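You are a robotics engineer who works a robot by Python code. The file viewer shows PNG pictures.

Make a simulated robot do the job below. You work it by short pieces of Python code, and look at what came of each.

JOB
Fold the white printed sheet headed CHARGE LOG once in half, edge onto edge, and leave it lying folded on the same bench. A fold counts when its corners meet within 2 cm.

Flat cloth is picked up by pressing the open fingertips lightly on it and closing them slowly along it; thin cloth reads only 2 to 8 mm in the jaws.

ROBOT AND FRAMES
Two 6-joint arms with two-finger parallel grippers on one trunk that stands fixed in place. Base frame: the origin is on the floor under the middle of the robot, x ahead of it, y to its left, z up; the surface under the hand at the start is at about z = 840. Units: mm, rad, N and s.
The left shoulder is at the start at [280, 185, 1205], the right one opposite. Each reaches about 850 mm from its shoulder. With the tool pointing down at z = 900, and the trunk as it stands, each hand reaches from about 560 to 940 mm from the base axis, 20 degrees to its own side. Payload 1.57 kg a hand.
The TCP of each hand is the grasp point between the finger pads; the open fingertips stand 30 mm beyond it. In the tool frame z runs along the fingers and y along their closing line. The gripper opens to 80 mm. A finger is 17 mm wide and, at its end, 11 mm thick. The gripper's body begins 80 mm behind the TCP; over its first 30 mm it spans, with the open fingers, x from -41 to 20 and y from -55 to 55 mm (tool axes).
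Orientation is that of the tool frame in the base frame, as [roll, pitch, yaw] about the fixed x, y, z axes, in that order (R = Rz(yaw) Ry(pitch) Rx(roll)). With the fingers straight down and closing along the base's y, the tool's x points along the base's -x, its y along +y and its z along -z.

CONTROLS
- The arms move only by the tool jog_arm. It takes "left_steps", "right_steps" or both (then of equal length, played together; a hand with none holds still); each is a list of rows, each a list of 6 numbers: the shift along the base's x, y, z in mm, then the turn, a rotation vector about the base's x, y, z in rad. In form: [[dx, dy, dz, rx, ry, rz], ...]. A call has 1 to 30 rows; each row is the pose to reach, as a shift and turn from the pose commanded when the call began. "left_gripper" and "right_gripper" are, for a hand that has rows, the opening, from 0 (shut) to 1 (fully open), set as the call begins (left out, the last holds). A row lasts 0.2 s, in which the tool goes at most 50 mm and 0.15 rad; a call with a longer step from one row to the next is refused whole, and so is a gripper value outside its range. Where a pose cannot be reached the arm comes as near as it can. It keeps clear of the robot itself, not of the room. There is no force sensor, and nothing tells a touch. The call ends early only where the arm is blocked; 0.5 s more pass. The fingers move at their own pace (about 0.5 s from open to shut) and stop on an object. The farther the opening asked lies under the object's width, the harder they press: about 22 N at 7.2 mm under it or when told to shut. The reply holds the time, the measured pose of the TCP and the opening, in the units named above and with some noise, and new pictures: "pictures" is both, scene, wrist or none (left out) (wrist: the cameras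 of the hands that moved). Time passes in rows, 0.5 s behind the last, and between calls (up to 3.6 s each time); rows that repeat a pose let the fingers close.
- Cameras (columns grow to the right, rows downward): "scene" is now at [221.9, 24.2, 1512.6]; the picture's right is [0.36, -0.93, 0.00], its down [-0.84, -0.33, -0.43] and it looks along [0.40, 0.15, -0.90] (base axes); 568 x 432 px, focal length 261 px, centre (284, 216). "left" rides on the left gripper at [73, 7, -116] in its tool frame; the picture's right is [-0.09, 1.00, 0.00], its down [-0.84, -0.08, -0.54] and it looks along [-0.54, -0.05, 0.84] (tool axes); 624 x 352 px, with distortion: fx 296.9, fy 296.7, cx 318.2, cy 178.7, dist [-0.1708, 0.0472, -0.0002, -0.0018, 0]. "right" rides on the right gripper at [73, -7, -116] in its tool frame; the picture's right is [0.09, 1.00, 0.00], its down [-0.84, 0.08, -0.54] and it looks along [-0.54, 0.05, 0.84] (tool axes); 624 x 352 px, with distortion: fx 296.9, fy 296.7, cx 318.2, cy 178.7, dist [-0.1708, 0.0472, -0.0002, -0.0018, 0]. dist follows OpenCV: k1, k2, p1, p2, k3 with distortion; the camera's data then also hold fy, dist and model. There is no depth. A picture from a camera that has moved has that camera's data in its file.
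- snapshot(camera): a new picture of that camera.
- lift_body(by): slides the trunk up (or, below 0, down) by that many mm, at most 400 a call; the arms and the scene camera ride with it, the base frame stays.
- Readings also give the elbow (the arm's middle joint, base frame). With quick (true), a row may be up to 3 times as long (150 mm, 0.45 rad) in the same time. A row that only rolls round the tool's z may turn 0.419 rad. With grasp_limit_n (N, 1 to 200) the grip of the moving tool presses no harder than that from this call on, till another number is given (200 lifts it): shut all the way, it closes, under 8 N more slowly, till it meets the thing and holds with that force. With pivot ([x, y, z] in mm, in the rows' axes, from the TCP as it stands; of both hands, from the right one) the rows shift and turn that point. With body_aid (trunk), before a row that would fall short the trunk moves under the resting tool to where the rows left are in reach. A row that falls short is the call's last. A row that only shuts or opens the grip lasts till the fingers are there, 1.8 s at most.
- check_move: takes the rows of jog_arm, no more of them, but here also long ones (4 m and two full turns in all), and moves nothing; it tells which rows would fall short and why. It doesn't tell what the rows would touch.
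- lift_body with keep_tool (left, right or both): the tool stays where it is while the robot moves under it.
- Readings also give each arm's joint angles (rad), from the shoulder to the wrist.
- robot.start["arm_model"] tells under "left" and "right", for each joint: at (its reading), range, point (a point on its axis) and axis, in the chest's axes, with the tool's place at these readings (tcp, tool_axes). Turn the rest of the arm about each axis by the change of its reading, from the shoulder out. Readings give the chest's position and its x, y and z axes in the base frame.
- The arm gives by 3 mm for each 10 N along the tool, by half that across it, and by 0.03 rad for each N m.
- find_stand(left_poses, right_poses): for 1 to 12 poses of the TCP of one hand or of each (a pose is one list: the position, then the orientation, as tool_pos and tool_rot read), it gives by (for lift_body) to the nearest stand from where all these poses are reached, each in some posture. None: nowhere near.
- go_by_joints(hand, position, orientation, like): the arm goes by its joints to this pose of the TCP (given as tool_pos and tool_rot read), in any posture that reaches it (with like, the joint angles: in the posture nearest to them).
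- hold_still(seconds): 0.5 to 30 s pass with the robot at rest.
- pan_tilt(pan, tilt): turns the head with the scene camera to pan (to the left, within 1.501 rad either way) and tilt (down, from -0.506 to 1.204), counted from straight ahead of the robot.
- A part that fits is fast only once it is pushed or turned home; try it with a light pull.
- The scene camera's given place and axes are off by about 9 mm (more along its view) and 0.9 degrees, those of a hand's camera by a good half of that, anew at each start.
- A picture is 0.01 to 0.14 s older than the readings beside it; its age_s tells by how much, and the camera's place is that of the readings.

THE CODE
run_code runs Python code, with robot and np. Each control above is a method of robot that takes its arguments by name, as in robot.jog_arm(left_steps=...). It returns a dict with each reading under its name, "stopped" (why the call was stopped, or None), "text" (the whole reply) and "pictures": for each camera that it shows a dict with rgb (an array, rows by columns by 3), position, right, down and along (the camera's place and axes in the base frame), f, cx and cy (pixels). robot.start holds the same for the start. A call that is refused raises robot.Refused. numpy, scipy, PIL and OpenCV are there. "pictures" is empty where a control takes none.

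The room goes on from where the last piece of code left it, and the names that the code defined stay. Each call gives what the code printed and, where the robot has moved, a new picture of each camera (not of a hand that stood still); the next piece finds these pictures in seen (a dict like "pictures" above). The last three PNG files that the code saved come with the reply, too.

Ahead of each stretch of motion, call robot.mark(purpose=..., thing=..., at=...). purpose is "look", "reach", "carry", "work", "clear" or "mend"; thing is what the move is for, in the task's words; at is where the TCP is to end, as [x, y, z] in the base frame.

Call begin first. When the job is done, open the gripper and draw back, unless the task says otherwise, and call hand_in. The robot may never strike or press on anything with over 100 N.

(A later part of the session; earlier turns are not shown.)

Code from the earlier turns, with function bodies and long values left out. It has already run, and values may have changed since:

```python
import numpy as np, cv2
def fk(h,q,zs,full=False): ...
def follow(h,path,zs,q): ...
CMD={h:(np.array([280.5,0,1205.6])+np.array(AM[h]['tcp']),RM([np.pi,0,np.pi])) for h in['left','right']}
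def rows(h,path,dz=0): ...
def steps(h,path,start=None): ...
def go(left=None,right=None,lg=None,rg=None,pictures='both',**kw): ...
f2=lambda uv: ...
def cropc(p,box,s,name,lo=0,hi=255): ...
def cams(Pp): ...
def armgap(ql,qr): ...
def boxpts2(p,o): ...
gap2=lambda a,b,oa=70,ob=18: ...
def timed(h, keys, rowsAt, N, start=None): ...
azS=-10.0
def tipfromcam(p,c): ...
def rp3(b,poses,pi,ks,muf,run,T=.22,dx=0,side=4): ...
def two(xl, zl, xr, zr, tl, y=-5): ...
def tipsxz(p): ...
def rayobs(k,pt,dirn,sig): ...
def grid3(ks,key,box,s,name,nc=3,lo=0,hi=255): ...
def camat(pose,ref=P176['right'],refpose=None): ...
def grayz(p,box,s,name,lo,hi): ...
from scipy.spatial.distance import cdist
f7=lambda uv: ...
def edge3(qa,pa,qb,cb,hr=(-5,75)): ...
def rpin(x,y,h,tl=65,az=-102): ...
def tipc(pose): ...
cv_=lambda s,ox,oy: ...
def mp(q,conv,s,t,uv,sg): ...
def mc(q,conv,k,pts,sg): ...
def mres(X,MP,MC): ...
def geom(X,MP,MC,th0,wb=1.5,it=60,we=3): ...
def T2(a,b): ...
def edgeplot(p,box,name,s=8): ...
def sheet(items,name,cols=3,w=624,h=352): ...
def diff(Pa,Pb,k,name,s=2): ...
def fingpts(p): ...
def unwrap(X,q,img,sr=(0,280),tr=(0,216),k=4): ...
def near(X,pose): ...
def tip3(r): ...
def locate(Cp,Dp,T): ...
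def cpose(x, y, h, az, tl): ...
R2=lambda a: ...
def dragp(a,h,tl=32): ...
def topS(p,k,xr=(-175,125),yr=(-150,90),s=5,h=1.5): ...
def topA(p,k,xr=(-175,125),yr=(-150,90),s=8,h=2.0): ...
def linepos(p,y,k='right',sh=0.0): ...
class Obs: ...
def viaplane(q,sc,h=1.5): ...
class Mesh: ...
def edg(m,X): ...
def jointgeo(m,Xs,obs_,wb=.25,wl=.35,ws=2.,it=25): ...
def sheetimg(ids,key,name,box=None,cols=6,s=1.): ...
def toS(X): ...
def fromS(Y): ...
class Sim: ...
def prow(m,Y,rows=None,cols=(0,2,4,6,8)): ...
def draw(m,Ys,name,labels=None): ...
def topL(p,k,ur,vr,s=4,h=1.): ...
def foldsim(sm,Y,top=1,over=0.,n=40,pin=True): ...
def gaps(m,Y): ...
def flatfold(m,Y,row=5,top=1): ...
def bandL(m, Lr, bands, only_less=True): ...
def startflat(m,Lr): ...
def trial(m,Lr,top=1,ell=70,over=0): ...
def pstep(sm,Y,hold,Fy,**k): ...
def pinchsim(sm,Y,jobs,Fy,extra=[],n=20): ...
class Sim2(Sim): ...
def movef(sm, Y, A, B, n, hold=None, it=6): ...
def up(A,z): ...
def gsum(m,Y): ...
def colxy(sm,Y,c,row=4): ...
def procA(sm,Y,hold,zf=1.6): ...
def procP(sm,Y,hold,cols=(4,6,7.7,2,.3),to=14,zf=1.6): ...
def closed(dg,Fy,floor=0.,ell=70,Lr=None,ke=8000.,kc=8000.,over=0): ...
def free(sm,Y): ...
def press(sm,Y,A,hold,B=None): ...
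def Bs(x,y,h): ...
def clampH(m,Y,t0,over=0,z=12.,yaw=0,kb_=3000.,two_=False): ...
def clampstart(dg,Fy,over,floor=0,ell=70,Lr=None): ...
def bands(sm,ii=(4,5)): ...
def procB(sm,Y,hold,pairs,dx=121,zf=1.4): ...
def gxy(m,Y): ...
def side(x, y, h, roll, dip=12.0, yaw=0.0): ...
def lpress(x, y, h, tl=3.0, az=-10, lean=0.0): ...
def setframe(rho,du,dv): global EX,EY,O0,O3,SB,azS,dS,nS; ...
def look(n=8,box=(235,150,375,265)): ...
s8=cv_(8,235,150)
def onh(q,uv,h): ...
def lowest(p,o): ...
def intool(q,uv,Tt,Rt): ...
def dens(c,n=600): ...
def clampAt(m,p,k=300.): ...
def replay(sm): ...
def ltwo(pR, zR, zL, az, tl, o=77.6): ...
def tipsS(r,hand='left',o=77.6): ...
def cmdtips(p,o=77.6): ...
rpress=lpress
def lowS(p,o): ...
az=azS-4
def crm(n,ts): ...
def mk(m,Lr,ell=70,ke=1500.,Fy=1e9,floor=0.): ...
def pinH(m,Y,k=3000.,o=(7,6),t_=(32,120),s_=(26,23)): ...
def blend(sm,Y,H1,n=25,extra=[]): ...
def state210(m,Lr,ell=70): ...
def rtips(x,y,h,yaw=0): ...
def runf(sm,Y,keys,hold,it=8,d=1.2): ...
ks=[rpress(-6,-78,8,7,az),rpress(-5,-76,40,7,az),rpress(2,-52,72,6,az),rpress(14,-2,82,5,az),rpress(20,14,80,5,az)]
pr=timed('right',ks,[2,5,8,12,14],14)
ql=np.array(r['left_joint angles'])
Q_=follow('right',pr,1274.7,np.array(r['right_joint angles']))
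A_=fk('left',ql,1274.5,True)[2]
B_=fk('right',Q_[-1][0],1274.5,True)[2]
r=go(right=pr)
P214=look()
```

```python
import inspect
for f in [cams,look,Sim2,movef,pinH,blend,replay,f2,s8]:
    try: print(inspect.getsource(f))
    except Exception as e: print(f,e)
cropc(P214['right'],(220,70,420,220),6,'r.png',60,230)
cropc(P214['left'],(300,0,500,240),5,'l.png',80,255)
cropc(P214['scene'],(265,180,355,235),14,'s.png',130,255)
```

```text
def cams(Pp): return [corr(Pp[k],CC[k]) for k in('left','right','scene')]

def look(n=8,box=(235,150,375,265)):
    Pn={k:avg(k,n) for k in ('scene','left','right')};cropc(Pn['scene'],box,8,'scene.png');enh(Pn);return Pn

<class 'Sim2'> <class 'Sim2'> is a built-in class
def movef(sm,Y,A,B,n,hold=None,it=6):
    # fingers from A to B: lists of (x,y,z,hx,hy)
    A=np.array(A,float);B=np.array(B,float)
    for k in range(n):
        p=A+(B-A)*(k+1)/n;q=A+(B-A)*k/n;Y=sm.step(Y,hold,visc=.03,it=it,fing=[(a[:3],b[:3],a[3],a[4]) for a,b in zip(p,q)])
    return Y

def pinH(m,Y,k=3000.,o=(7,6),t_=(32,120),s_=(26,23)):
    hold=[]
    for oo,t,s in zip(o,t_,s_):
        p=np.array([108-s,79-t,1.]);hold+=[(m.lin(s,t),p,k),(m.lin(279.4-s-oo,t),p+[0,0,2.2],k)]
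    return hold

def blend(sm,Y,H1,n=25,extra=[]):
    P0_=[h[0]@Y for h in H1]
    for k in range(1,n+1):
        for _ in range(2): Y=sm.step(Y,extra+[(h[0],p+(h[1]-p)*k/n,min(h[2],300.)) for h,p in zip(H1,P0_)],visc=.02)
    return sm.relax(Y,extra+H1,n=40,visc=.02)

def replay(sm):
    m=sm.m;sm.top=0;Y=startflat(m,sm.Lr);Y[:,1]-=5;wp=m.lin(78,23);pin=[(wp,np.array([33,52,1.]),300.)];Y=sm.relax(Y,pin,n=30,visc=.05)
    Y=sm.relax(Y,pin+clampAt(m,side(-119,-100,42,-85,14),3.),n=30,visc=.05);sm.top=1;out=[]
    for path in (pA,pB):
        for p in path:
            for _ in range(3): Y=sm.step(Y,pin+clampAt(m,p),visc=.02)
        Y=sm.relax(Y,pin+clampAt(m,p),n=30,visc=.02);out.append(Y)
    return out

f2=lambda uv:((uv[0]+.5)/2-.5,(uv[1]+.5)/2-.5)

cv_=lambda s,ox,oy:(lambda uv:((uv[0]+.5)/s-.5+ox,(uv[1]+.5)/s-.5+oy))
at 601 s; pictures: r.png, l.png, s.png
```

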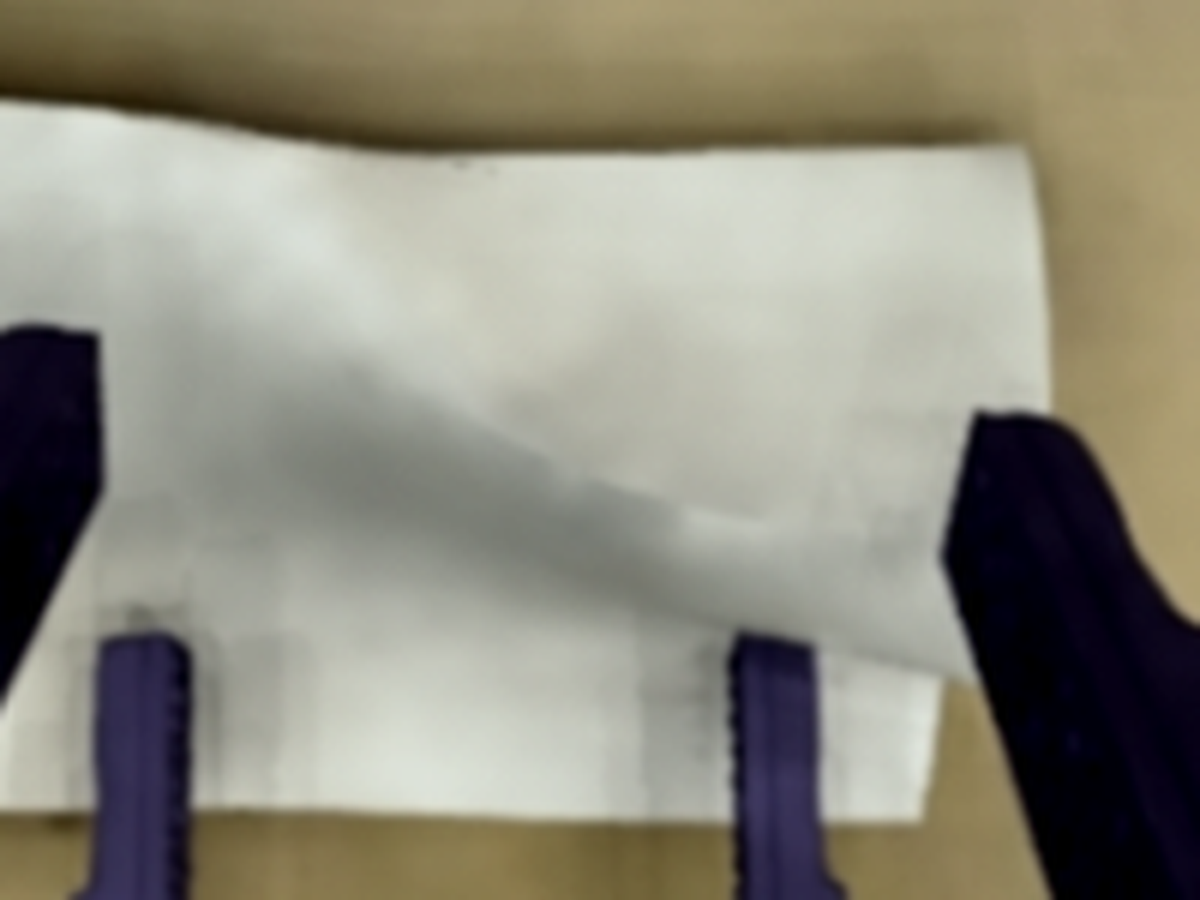

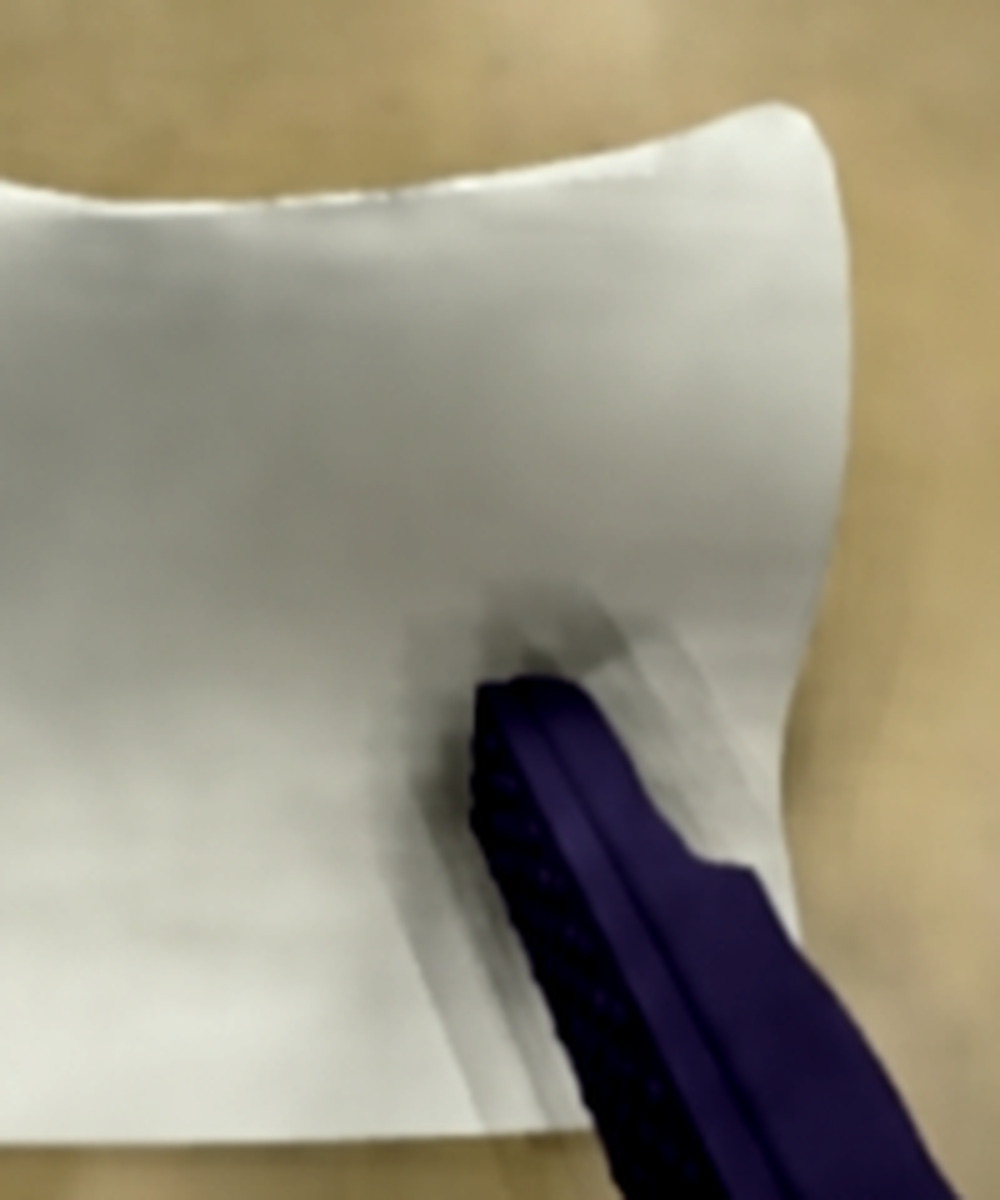

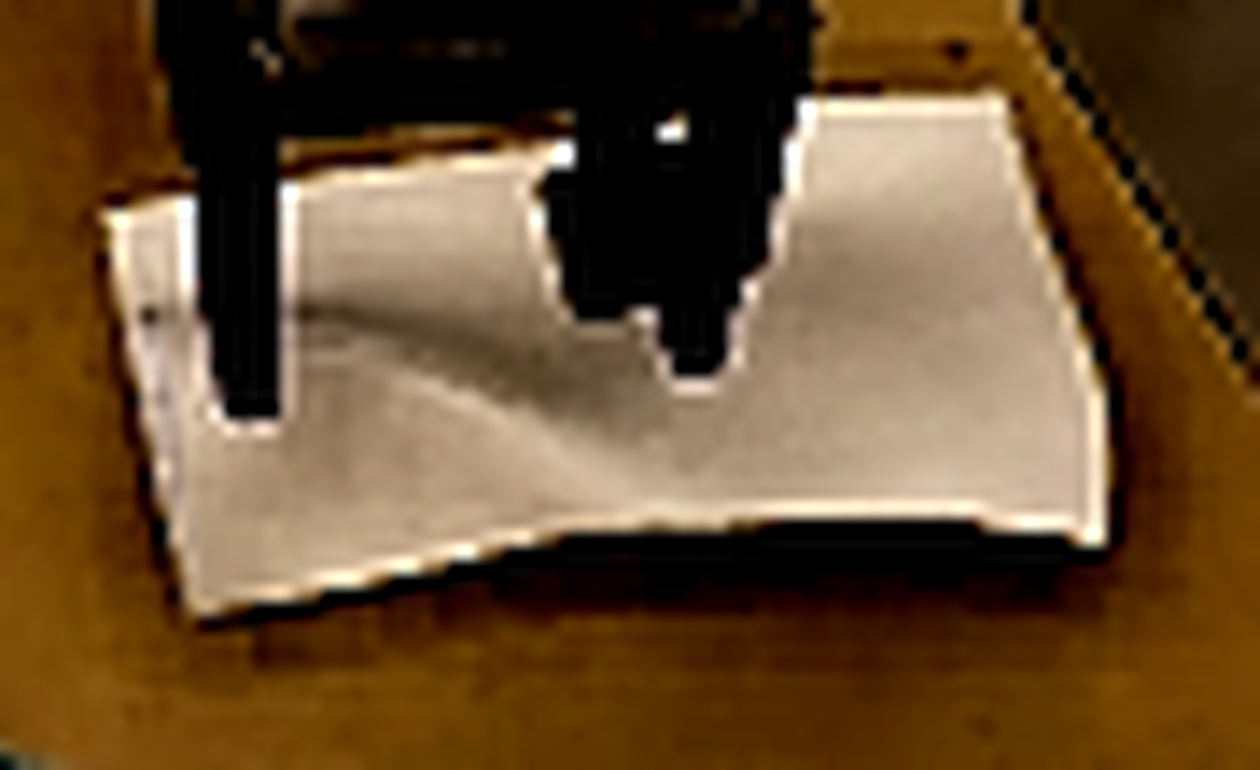

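```python
ql,qr,qs=cams(P214)
cr6=cv_(6,220,70);cl5=cv_(5,300,0);cs14=cv_(14,265,180)
print('crest l-s',T2((ql,cl5((790,102))),(qs,cs14((150,313)))))
print('crest l-r',T2((ql,cl5((790,102))),(qr,cr6((1010,690)))))
print('nose r-s',T2((qr,cr6((1025,147))),(qs,cs14((195,618)))))
print('right nose',T2((qr,f2((253,131))),(qs,cs14((1105,545)))), T2((qr,f2((253,131))),(ql,f2((248,69)))))
print('C',T2((ql,f2((164,436))),(qs,cs14((1000,97)))),'B',onh(ql,f2((164,443)),1))
print('D',T2((qr,f2((748,414))),(qs,cs14((103,212)))))
# left edge on the front side: left cam against scene not visible; project heights
for p in [(850,300),(845,450),(820,600),(785,750),(795,900)]:
    print(p,[np.round(onh(ql,cl5(p),h)).tolist() for h in (5,15,25,35,45,55)])
for p in [(1025,147),(1043,250),(1050,380)]:
    print(p,[np.round(onh(qr,cr6(p),h)).tolist() for h in (5,15,25,35,45,55)])
print(cmdtips('right') if False else '')
```

```text
crest l-s ([48.6, 70.4, 63.4], 5.8)
crest l-r ([51.9, 64.3, 68.0], 2.1)
nose r-s ([3.7, 75.2, 9.9], 0.7)
right nose ([-18.7, -124.0, 18.8], 0.5) ([-18.1, -125.2, 18.6], 0.5)
C ([105.2, -137.3, 1.7], 0.1) B [ 107.2 -137.6    1. ]
D ([115.4, 77.0, -2.8], 0.8)
(850, 300) [[17.0, 99.0, 5.0], [26.0, 93.0, 15.0], [34.0, 87.0, 25.0], [43.0, 81.0, 35.0], [52.0, 75.0, 45.0], [60.0, 69.0, 55.0]]
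(845, 450) [[39.0, 92.0, 5.0], [46.0, 87.0, 15.0], [53.0, 82.0, 25.0], [60.0, 76.0, 35.0], [67.0, 71.0, 45.0], [74.0, 65.0, 55.0]]
(820, 600) [[59.0, 85.0, 5.0], [65.0, 80.0, 15.0], [70.0, 75.0, 25.0], [76.0, 70.0, 35.0], [82.0, 65.0, 45.0], [87.0, 60.0, 55.0]]
(785, 750) [[77.0, 78.0, 5.0], [81.0, 73.0, 15.0], [85.0, 69.0, 25.0], [90.0, 64.0, 35.0], [94.0, 60.0, 45.0], [99.0, 56.0, 55.0]]
(795, 900) [[93.0, 76.0, 5.0], [96.0, 71.0, 15.0], [100.0, 67.0, 25.0], [103.0, 63.0, 35.0], [106.0, 58.0, 45.0], [109.0, 54.0, 55.0]]
(1025, 147) [[5.0, 77.0, 5.0], [3.0, 74.0, 15.0], [1.0, 72.0, 25.0], [-1.0, 69.0, 35.0], [-3.0, 66.0, 45.0], [-5.0, 64.0, 55.0]]
(1043, 250) [[19.0, 81.0, 5.0], [17.0, 78.0, 15.0], [14.0, 76.0, 25.0], [11.0, 73.0, 35.0], [9.0, 70.0, 45.0], [6.0, 67.0, 55.0]]
(1050, 380) [[38.0, 85.0, 5.0], [34.0, 82.0, 15.0], [31.0, 79.0, 25.0], [28.0, 76.0, 35.0], [24.0, 73.0, 45.0], [21.0, 70.0, 55.0]]
at 601 s; pictures: none, as the robot has not moved
```

```python
print(az,azS)
for tl in (5,0,-8):
  for k in [(45,15,82),(68,15,70),(66,15,57),(50,15,49)]:
    p=rpress(*k,tl,az)
    try: g=gap2(CMD['left'],p,80,80)
    except Exception as e: g=e
    print(tl,k,g)
  c=robot.check_move(right_steps=rows('right',[rpress(66,15,57,tl,az)]));print(c['text'][:200])
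```

```text
-15.6 -11.6
5 (45, 15, 82) 33.79428574501421
5 (68, 15, 70) 14.16426949916814
5 (66, 15, 57) 2.580525003247937
5 (50, 15, 49) 17.229109858993677
every row is in reach
0 (45, 15, 82) 43.13583482090064
0 (68, 15, 70) 19.88418625776088
0 (66, 15, 57) 11.426515982439147
0 (50, 15, 49) 26.151217725512097
every row is in reach
-8 (45, 15, 82) 58.13436073160928
-8 (68, 15, 70) 32.8971171083899
-8 (66, 15, 57) 27.56009182218307
-8 (50, 15, 49) 33.886975832928236
every row is in reach
at 601 s; pictures: scene
```

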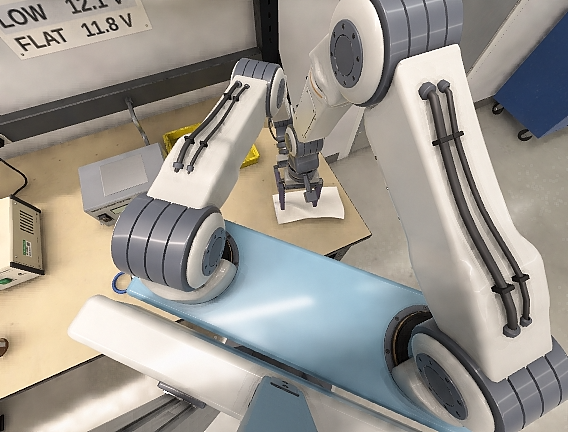

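```python
ks=[rpress(46,15,83,-4,az),rpress(65,15,72,-8,az),rpress(63,15,58,-8,az),rpress(50,15,52,-7,az),rpress(40,15,45,-5,az)]
pr=timed('right',ks,[2,4,6,9,12],13)
print(steps('right',pr),min(gap2(CMD['left'],p,80,80) for p in pr))
for k in ks: print(cmdtips(k))
robot.mark(purpose='work',thing='left part of the fold of the CHARGE LOG sheet',at=[float(v) for v in pr[-1][0]])
r=go(right=pr,pictures=None)
P215=look()
```

```text
(np.float64(11.573382936215014), 0.0915458756695103) 30.688768885083288
[[40.6, 59.8, 82.4], [34.5, -28.6, 82.4]]
[[59.7, 59.8, 70.8], [53.5, -28.6, 70.8]]
[[57.7, 59.8, 56.8], [51.5, -28.6, 56.8]]
[[44.7, 59.8, 51.0], [38.5, -28.6, 51.0]]
[[34.6, 59.8, 44.3], [28.5, -28.6, 44.3]]
t 604.1 stopped None chest [279.1, 0.1, 1274.8]
left tip [ 32.64 -68.42   7.76] err [ 0.68 -1.38  2.93] rot err mrad [ 1.22  5.3  -3.33] open 79.7 q [0.093, 1.574, 0.0, 1.042, 0.396, 1.389, 0.248]
right tip [ -4.08 -49.87  47.53] err [-1.64 -1.09  2.51] rot err mrad [ 7.65 -8.1  -0.8 ] open 80.0 q [-0.792, 1.016, 0.0, 1.911, -0.161, 0.126, 0.471]
at 604 s; pictures: scene, right, scene.png, left.png, right.png
```

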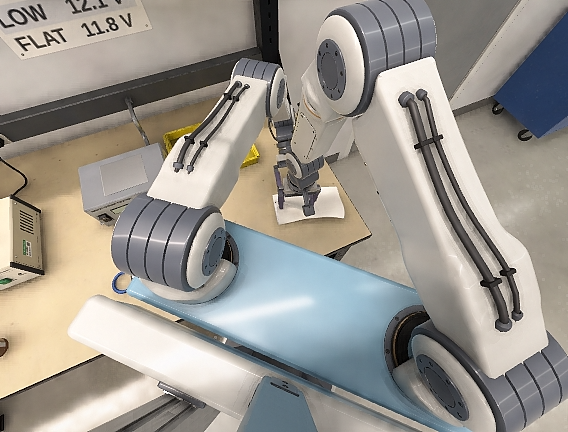

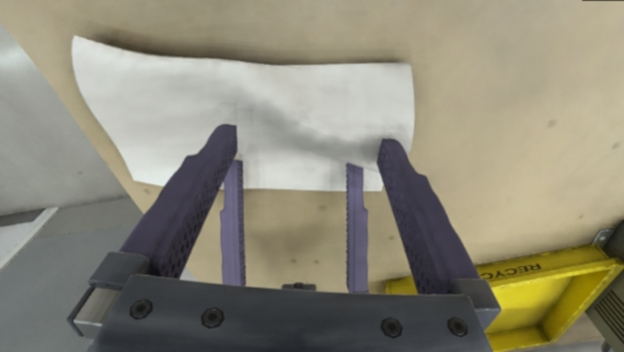

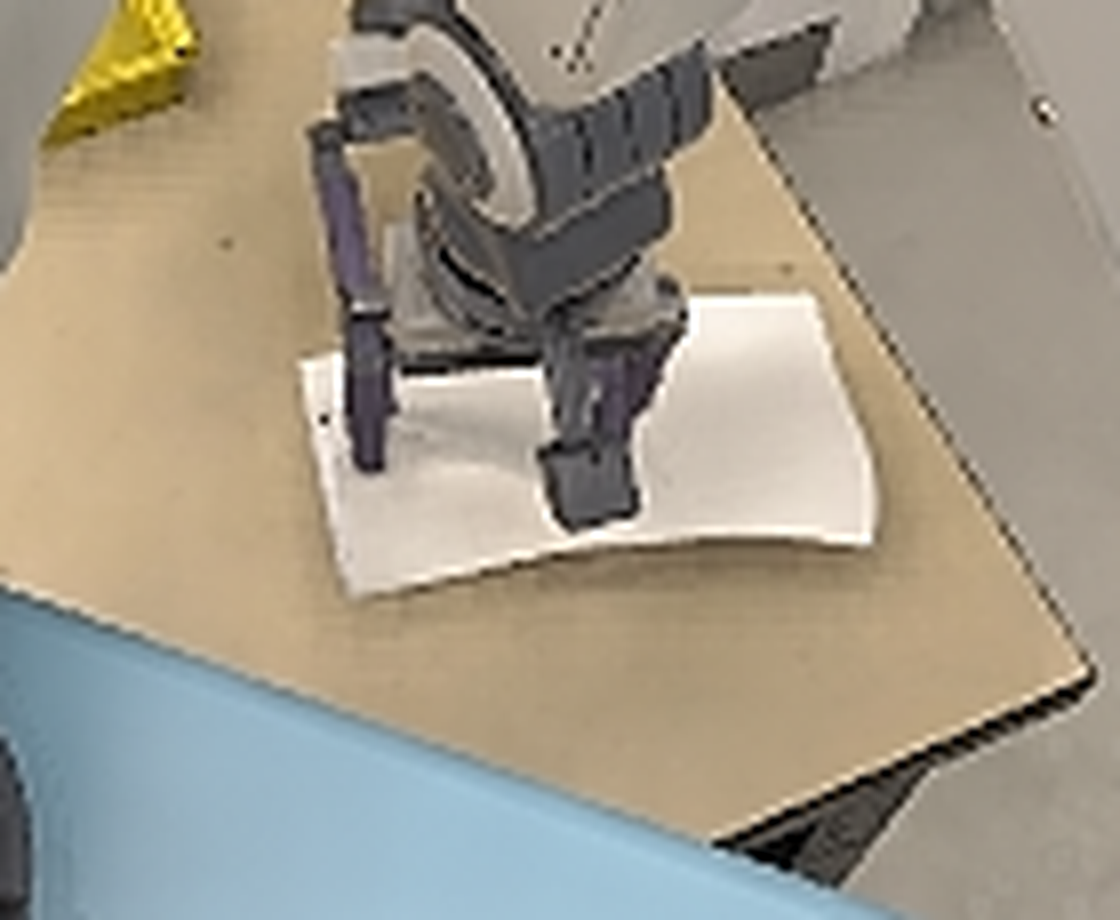

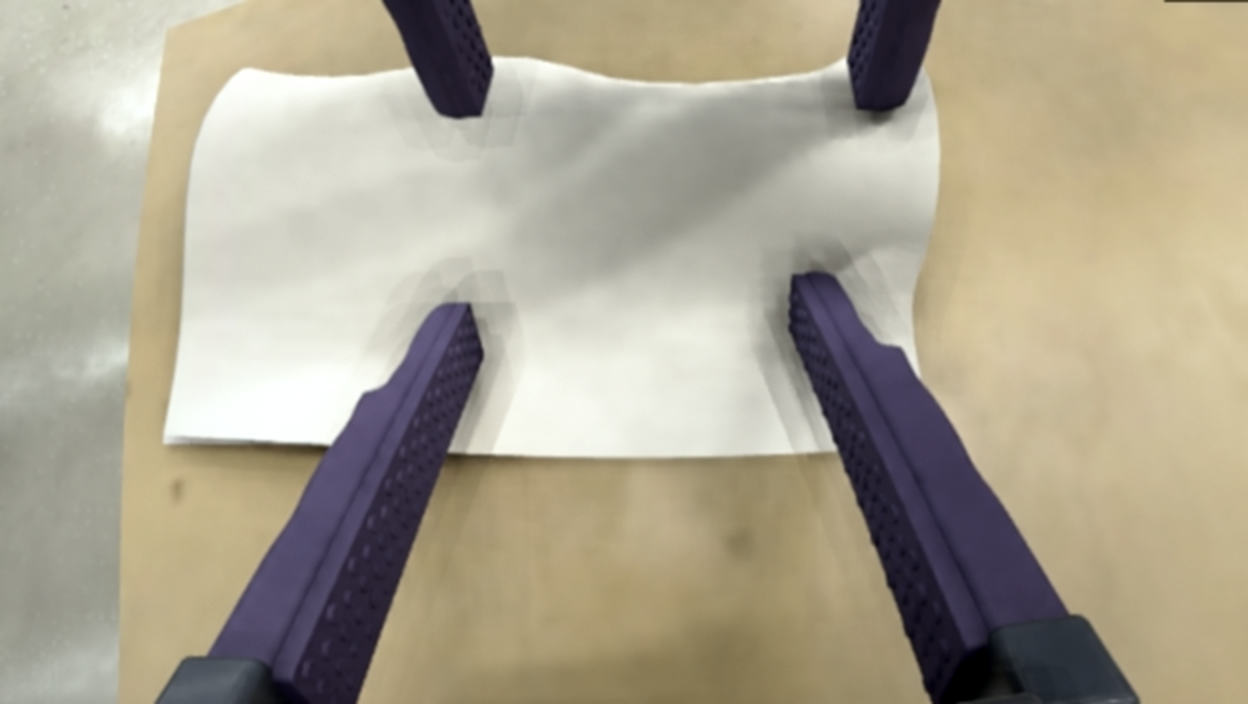

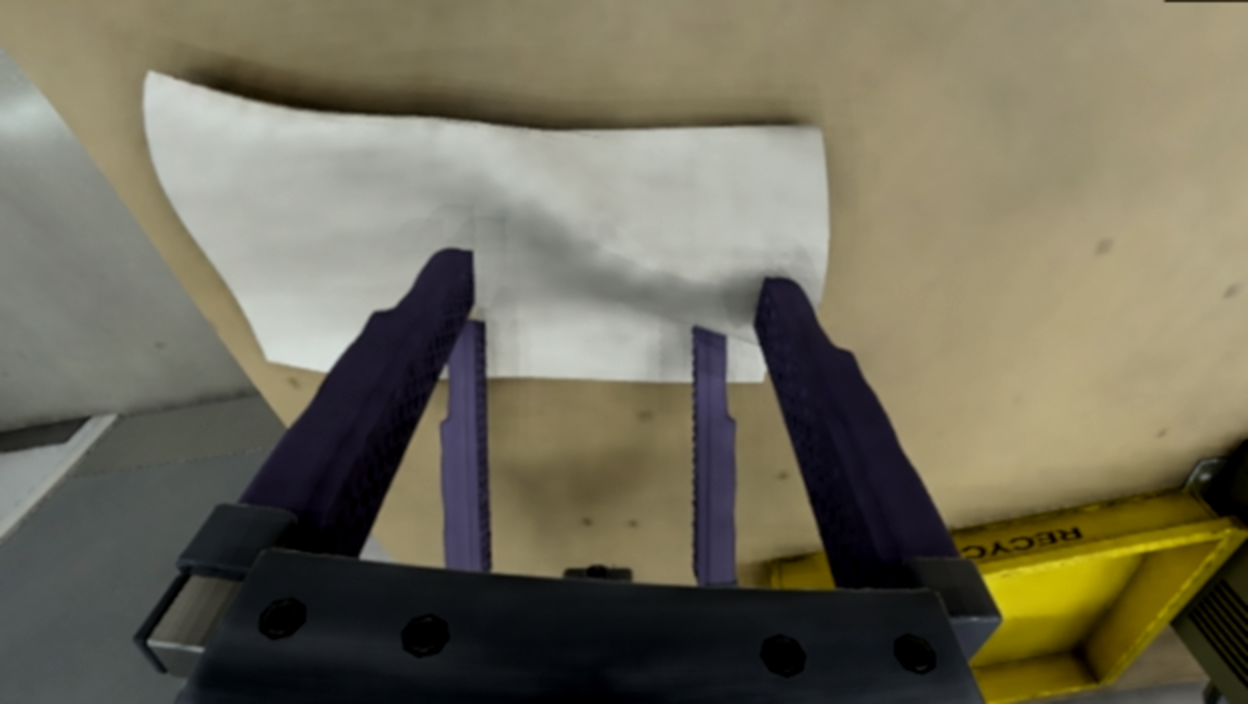

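```python
cropc(P215['right'],(300,45,440,205),7,'r.png',40,230)
cropc(P215['left'],(380,10,500,200),6,'l.png',80,255)
cropc(P215['scene'],(265,180,355,235),14,'s.png',130,255)
print(tipsS(r,'right'))
```

```text
[[33.5, 58.7, 47.2], [27.2, -29.7, 46.3]]
at 604 s; pictures: r.png, l.png, s.png
```

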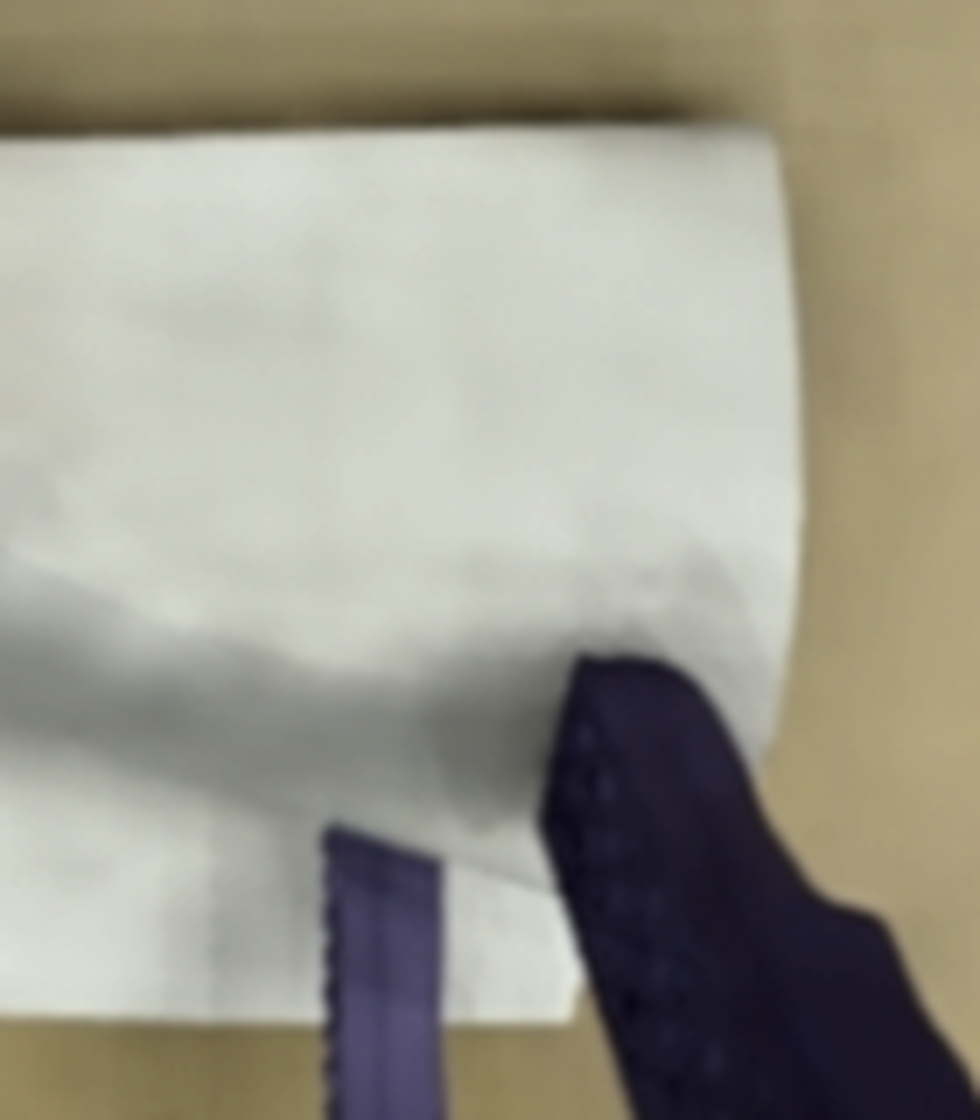

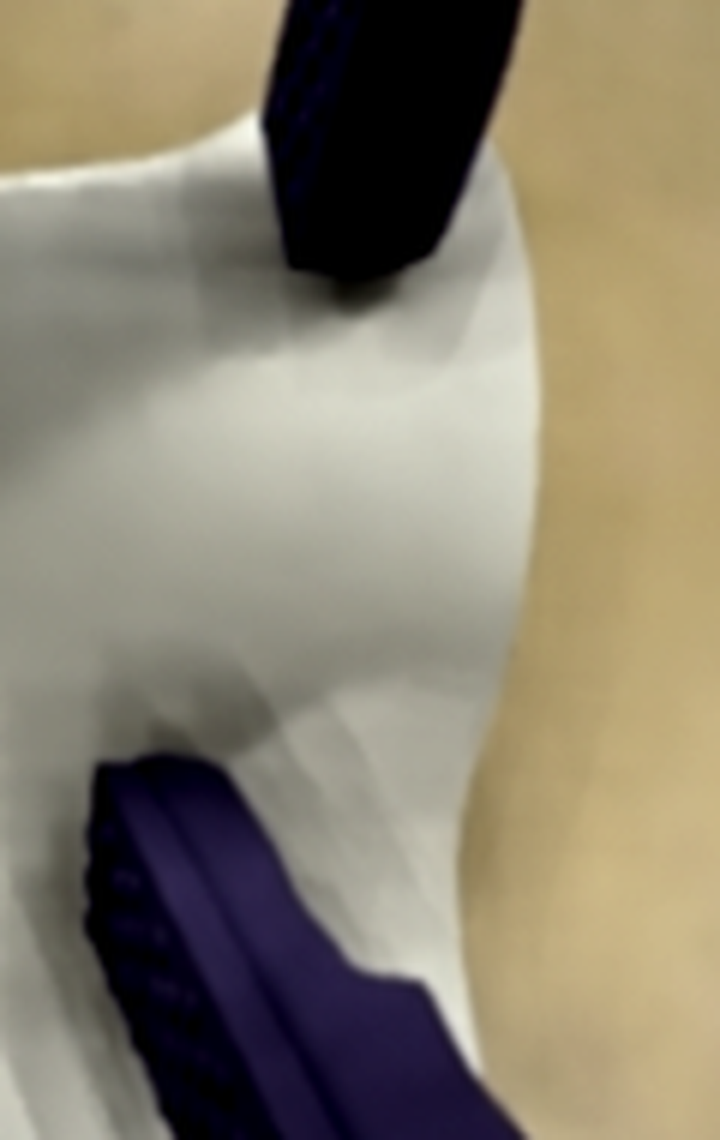

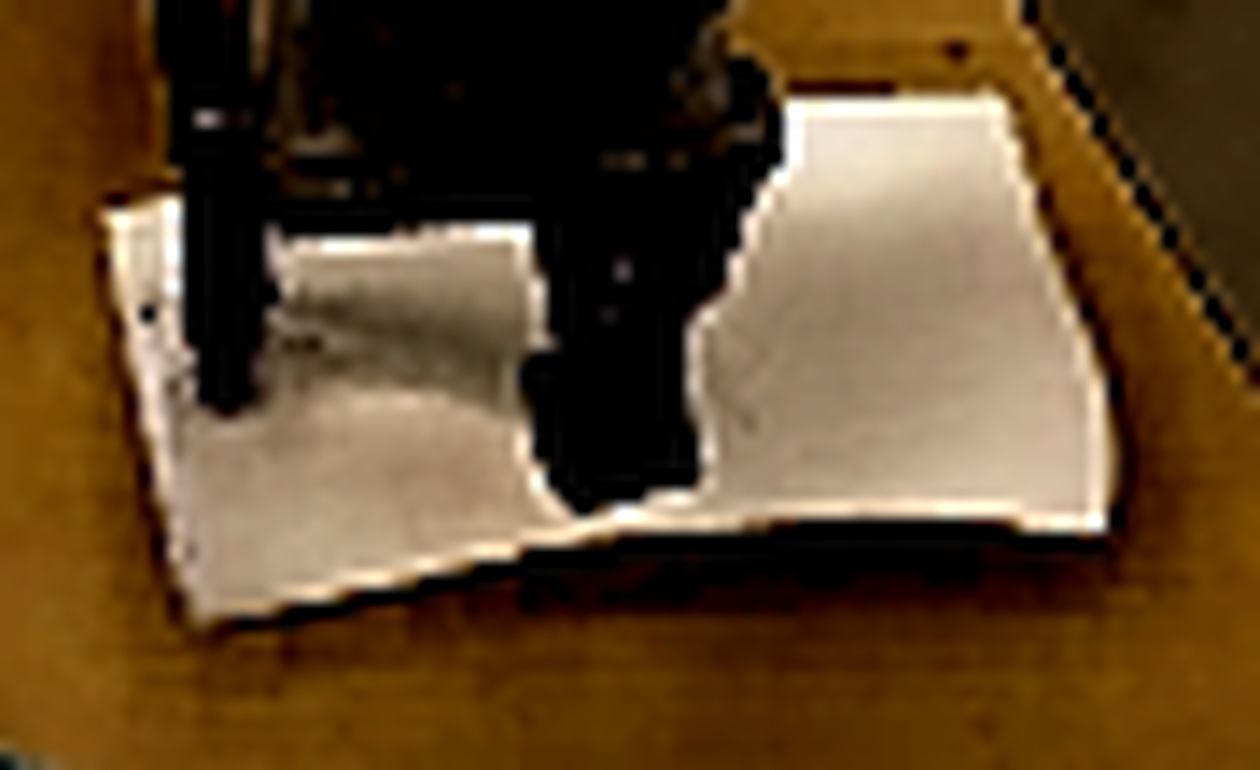

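```python
ql,qr,qs=cams(P215)
cr7=cv_(7,300,45);cl6=cv_(6,380,10)
eR=[cr7(p) for p in [(772,130),(783,200),(795,300),(802,400),(804,500),(795,600),(780,700),(768,770)]]
eL=[cl6(p) for p in [(492,142),(512,185),(528,245),(538,320),(541,400),(537,490),(527,580),(510,660),(490,740),(468,800),(458,870),(463,960),(480,1060)]]
for p,o in zip(eR,edge3(qr,eR,ql,dens(eL),hr=(-5,80))): print('R',np.round(p),o)
for p,o in zip(eL,edge3(ql,eL,qr,dens(eR),hr=(-5,80))): print('L',np.round(p),o)
for p in eL: print([np.round(onh(ql,p,h)).tolist() for h in (5,15,25,35,45,55)])
print()
for p in eR: print([np.round(onh(qr,p,h)).tolist() for h in (5,15,25,35,45,55)])
print('ridge');
for p in [(330,825),(560,895)]: print([np.round(onh(qr,cr7(p),h)).tolist() for h in (15,25,35,45,55)])
print('dot',[np.round(onh(qs,cs14((150,313)),h)).tolist() for h in (5,15,25,35,45,55)])
print('nose',T2((qr,eR[0]),(qs,cs14((200,622)))))
```

```text
R [410.  63.] []
R [411.  73.] []
R [413.  87.] []
R [414. 102.] []
R [414. 116.] []
R [413. 130.] [[51.3, 88.5, 6.4]]
R [411. 145.] [[52.5, 82.4, 24.2]]
R [409. 155.] [[52.3, 78.0, 36.7], [43.8, 72.8, 49.7]]
L [462.  33.] [[40.1, 72.8, 49.2]]
L [465.  40.] [[44.3, 73.2, 49.2]]
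L [468.  50.] []
L [469.  63.] [[49.8, 77.0, 40.7]]
L [470.  76.] [[52.8, 78.6, 34.8]]
L [469.  91.] [[52.5, 83.1, 22.4]]
L [467. 106.] [[51.4, 88.4, 6.4]]
L [465. 120.] []
L [461. 133.] []
L [458. 143.] []
L [456. 155.] []
L [457. 170.] []
L [460. 186.] []
[[-5.0, 99.0, 5.0], [5.0, 93.0, 15.0], [16.0, 87.0, 25.0], [26.0, 81.0, 35.0], [36.0, 75.0, 45.0], [46.0, 69.0, 55.0]]
[[2.0, 100.0, 5.0], [11.0, 94.0, 15.0], [21.0, 88.0, 25.0], [31.0, 82.0, 35.0], [40.0, 76.0, 45.0], [50.0, 70.0, 55.0]]
[[10.0, 99.0, 5.0], [19.0, 93.0, 15.0], [28.0, 87.0, 25.0], [37.0, 81.0, 35.0], [46.0, 76.0, 45.0], [55.0, 70.0, 55.0]]
[[20.0, 98.0, 5.0], [28.0, 92.0, 15.0], [37.0, 86.0, 25.0], [45.0, 80.0, 35.0], [53.0, 74.0, 45.0], [62.0, 69.0, 55.0]]
[[30.0, 96.0, 5.0], [38.0, 90.0, 15.0], [45.0, 84.0, 25.0], [53.0, 78.0, 35.0], [61.0, 73.0, 45.0], [68.0, 67.0, 55.0]]
[[40.0, 92.0, 5.0], [47.0, 87.0, 15.0], [54.0, 82.0, 25.0], [61.0, 76.0, 35.0], [68.0, 71.0, 45.0], [75.0, 65.0, 55.0]]
[[50.0, 89.0, 5.0], [57.0, 84.0, 15.0], [63.0, 79.0, 25.0], [69.0, 74.0, 35.0], [75.0, 68.0, 45.0], [82.0, 63.0, 55.0]]
[[59.0, 86.0, 5.0], [65.0, 81.0, 15.0], [70.0, 76.0, 25.0], [76.0, 71.0, 35.0], [82.0, 66.0, 45.0], [87.0, 61.0, 55.0]]
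[[67.0, 82.0, 5.0], [72.0, 77.0, 15.0], [77.0, 73.0, 25.0], [82.0, 68.0, 35.0], [87.0, 63.0, 45.0], [92.0, 58.0, 55.0]]
[[73.0, 79.0, 5.0], [78.0, 74.0, 15.0], [82.0, 70.0, 25.0], [87.0, 65.0, 35.0], [92.0, 61.0, 45.0], [96.0, 56.0, 55.0]]
[[80.0, 77.0, 5.0], [84.0, 72.0, 15.0], [88.0, 68.0, 25.0], [92.0, 64.0, 35.0], [96.0, 59.0, 45.0], [100.0, 55.0, 55.0]]
[[88.0, 76.0, 5.0], [91.0, 71.0, 15.0], [95.0, 67.0, 25.0], [99.0, 63.0, 35.0], [102.0, 58.0, 45.0], [106.0, 54.0, 55.0]]
[[97.0, 75.0, 5.0], [100.0, 71.0, 15.0], [103.0, 67.0, 25.0], [106.0, 63.0, 35.0], [109.0, 58.0, 45.0], [112.0, 54.0, 55.0]]

[[4.0, 77.0, 5.0], [1.0, 74.0, 15.0], [-2.0, 71.0, 25.0], [-4.0, 67.0, 35.0], [-7.0, 64.0, 45.0], [-10.0, 61.0, 55.0]]
[[10.0, 79.0, 5.0], [7.0, 76.0, 15.0], [4.0, 73.0, 25.0], [1.0, 69.0, 35.0], [-2.0, 66.0, 45.0], [-5.0, 63.0, 55.0]]
[[20.0, 82.0, 5.0], [16.0, 79.0, 15.0], [13.0, 75.0, 25.0], [9.0, 72.0, 35.0], [5.0, 68.0, 45.0], [2.0, 65.0, 55.0]]
[[30.0, 85.0, 5.0], [26.0, 81.0, 15.0], [22.0, 78.0, 25.0], [17.0, 74.0, 35.0], [13.0, 70.0, 45.0], [9.0, 67.0, 55.0]]
[[41.0, 88.0, 5.0], [36.0, 84.0, 15.0], [31.0, 80.0, 25.0], [26.0, 76.0, 35.0], [22.0, 72.0, 45.0], [17.0, 69.0, 55.0]]
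[[52.0, 89.0, 5.0], [47.0, 85.0, 15.0], [41.0, 81.0, 25.0], [36.0, 77.0, 35.0], [30.0, 74.0, 45.0], [25.0, 70.0, 55.0]]
[[64.0, 90.0, 5.0], [58.0, 86.0, 15.0], [52.0, 82.0, 25.0], [46.0, 78.0, 35.0], [40.0, 74.0, 45.0], [34.0, 70.0, 55.0]]
[[73.0, 91.0, 5.0], [66.0, 87.0, 15.0], [60.0, 83.0, 25.0], [53.0, 79.0, 35.0], [47.0, 75.0, 45.0], [40.0, 71.0, 55.0]]
ridge
[[75.0, 42.0, 15.0], [68.0, 40.0, 25.0], [61.0, 39.0, 35.0], [54.0, 38.0, 45.0], [47.0, 36.0, 55.0]]
[[83.0, 67.0, 15.0], [76.0, 64.0, 25.0], [68.0, 62.0, 35.0], [61.0, 59.0, 45.0], [53.0, 56.0, 55.0]]
dot [[82.0, 72.0, 5.0], [77.0, 72.0, 15.0], [72.0, 73.0, 25.0], [66.0, 74.0, 35.0], [61.0, 74.0, 45.0], [56.0, 75.0, 55.0]]
nose ([1.4, 74.5, 12.7], 0.5)
at 604 s; pictures: none, as the robot has not moved
```

```python
ks=[rpress(32,15,41,-3,az),rpress(23,15,35,0,az)]
pr=timed('right',ks,[3,6],7)
print(steps('right',pr),min(gap2(CMD['left'],p,80,80) for p in pr))
robot.mark(purpose='work',thing='left part of the fold of the CHARGE LOG sheet',at=[float(v) for v in pr[-1][0]])
r=go(right=pr,pictures=None)
P216=look();print(tipsS(r,'right'))
```

```text
(np.float64(3.372147076883318), 0.0195218308926773) 36.99340580556452
t 605.8 stopped None chest [279.0, 0.1, 1274.8]
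left tip [ 32.62 -68.34   7.71] err [ 0.68 -1.38  2.83] rot err mrad [ 2.14  7.18 -6.12] open 79.7 q [0.093, 1.574, 0.0, 1.042, 0.396, 1.391, 0.248]
right tip [-19.3  -47.06  35.8 ] err [-0.03 -1.66  0.8 ] rot err mrad [ 6.35 -1.76  4.33] open 80.0 q [-0.785, 1.049, 0.0, 1.873, 0.03, 0.218, 0.272]
[[34.7, 57.2, 36.1], [28.9, -31.2, 35.5]]
at 606 s; pictures: scene, right, scene.png, left.png, right.png
```

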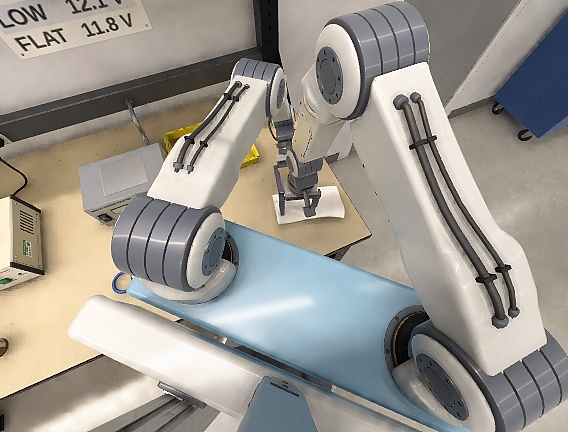

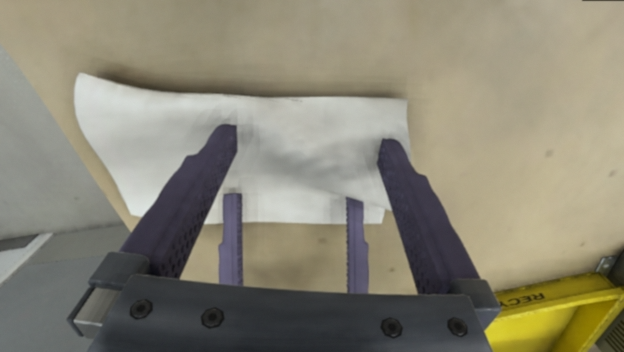

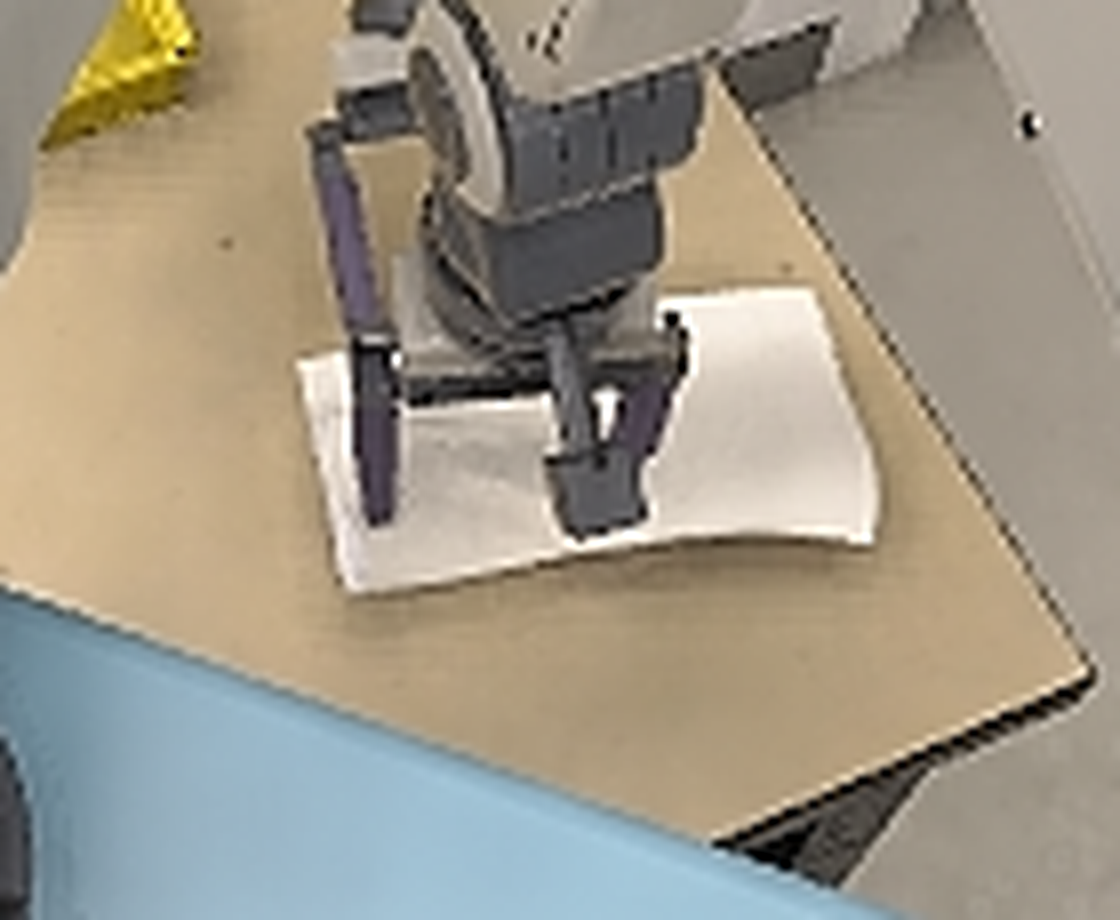

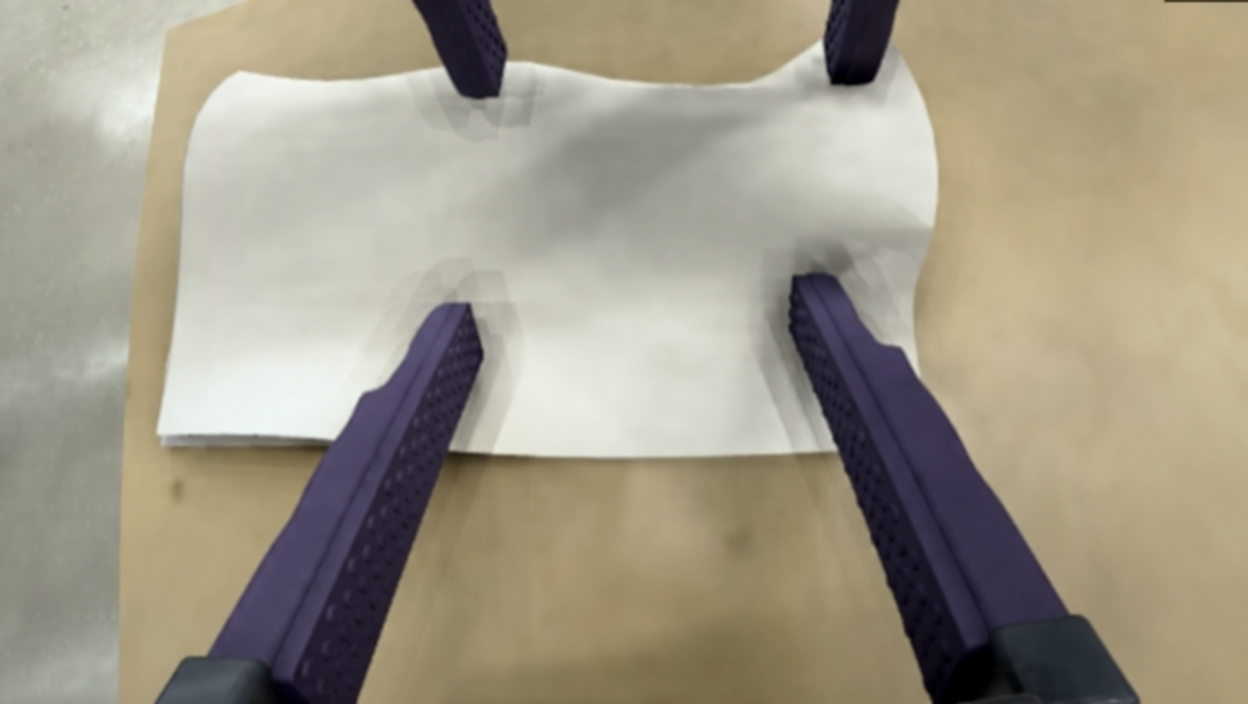

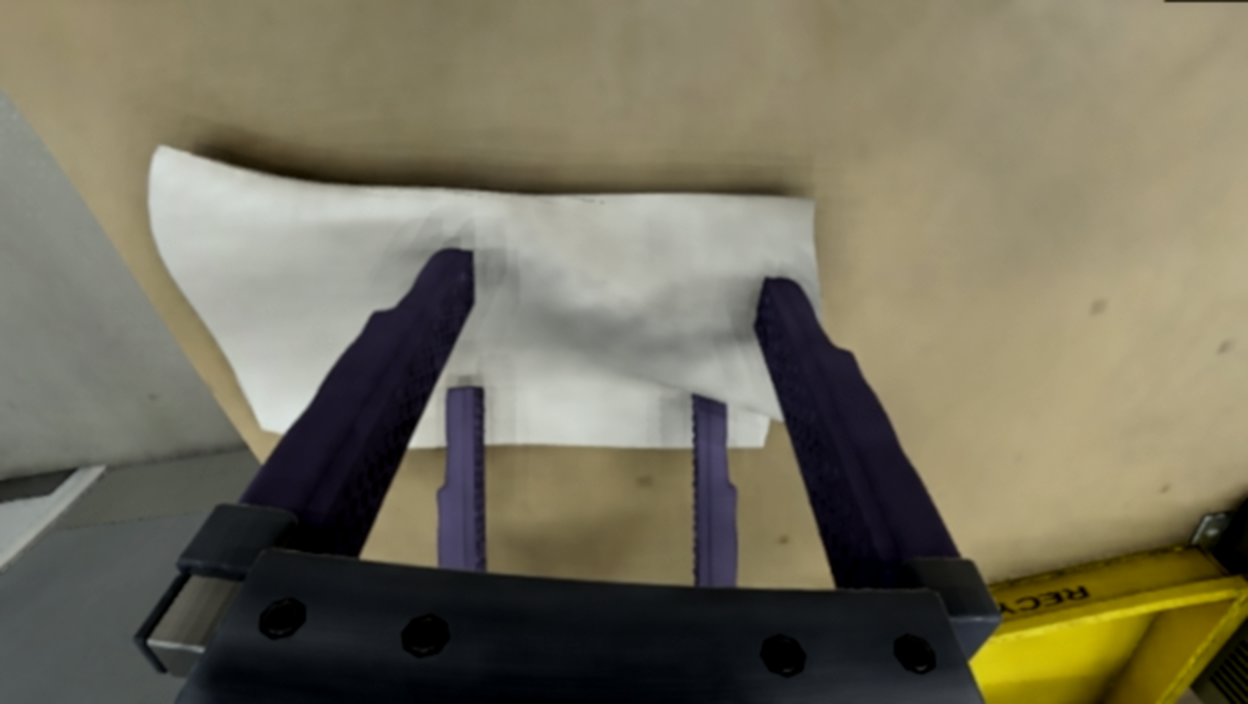

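```python
ql,qr,qs=cams(P216)
for p in [(693,394),(783,422)]: print([np.round(onh(qr,f2(p),h)).tolist() for h in (15,25,35,45,55)])
print('ridge l',[np.round(onh(ql,f2((932,228)),h)).tolist() for h in (15,25,35,45,55)], T2((ql,f2((932,228))),(qr,f2((795,427)))))
print('nose',T2((qr,f2((813,200))),(qs,s8((350,597)))))
for tl in (-6,-10,-15,-20):
  for k in [(65,18,55),(76,18,40),(74,18,30),(60,18,25)]:
    p=rpress(*k,tl,az)
    A=boxpts2(CMD['left'],80);B=boxpts2(p,80);D_=cdist(A,B);i,j=np.unravel_index(D_.argmin(),D_.shape)
    print(tl,k,round(D_.min(),1),np.round((A[i]-CMD['left'][0])@CMD['left'][1]),np.round((B[j]-p[0])@p[1]))
```

```text
[[75.0, 41.0, 15.0], [68.0, 40.0, 25.0], [60.0, 38.0, 35.0], [53.0, 37.0, 45.0], [46.0, 35.0, 55.0]]
[[88.0, 76.0, 15.0], [80.0, 73.0, 25.0], [72.0, 69.0, 35.0], [63.0, 66.0, 45.0], [55.0, 62.0, 55.0]]
ridge l [[61.0, 82.0, 15.0], [67.0, 77.0, 25.0], [73.0, 72.0, 35.0], [79.0, 67.0, 45.0], [85.0, 62.0, 55.0]] ([73.0, 72.8, 35.3], 0.8)
nose ([4.9, 75.4, 3.6], 0.7)
-6 (65, 18, 55) 24.4 [  98.   28. -100.] [-41.  15. -80.]
-6 (76, 18, 40) 10.7 [10. 51. -5.] [-10.  40.  30.]
-6 (74, 18, 30) 4.0 [10. 51.  5.] [-10.  40.  30.]
-6 (60, 18, 25) 8.7 [10. 51. 20.] [-10.  40.  30.]
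-10 (65, 18, 55) 29.6 [10. 57. -5.] [-10.  51.  30.]
-10 (76, 18, 40) 11.2 [10. 51. -5.] [-10.  40.  30.]
-10 (74, 18, 30) 4.6 [10. 51.  5.] [-10.  40.  30.]
-10 (60, 18, 25) 9.4 [10. 51. 20.] [-10.  40.  30.]
-15 (65, 18, 55) 30.4 [10. 57. -5.] [-10.  51.  30.]
-15 (76, 18, 40) 11.9 [10. 51. -5.] [-10.  40.  30.]
-15 (74, 18, 30) 5.4 [10. 51.  5.] [-10.  40.  30.]
-15 (60, 18, 25) 10.2 [10. 51. 20.] [-10.  40.  30.]
-20 (65, 18, 55) 31.2 [10. 57. -5.] [-10.  51.  30.]
-20 (76, 18, 40) 12.7 [10. 51. -5.] [-10.  40.  30.]
-20 (74, 18, 30) 6.3 [10. 51.  5.] [-10.  40.  30.]
-20 (60, 18, 25) 11.0 [10. 51. 20.] [-10.  40.  30.]
at 606 s; pictures: none, as the robot has not moved
```

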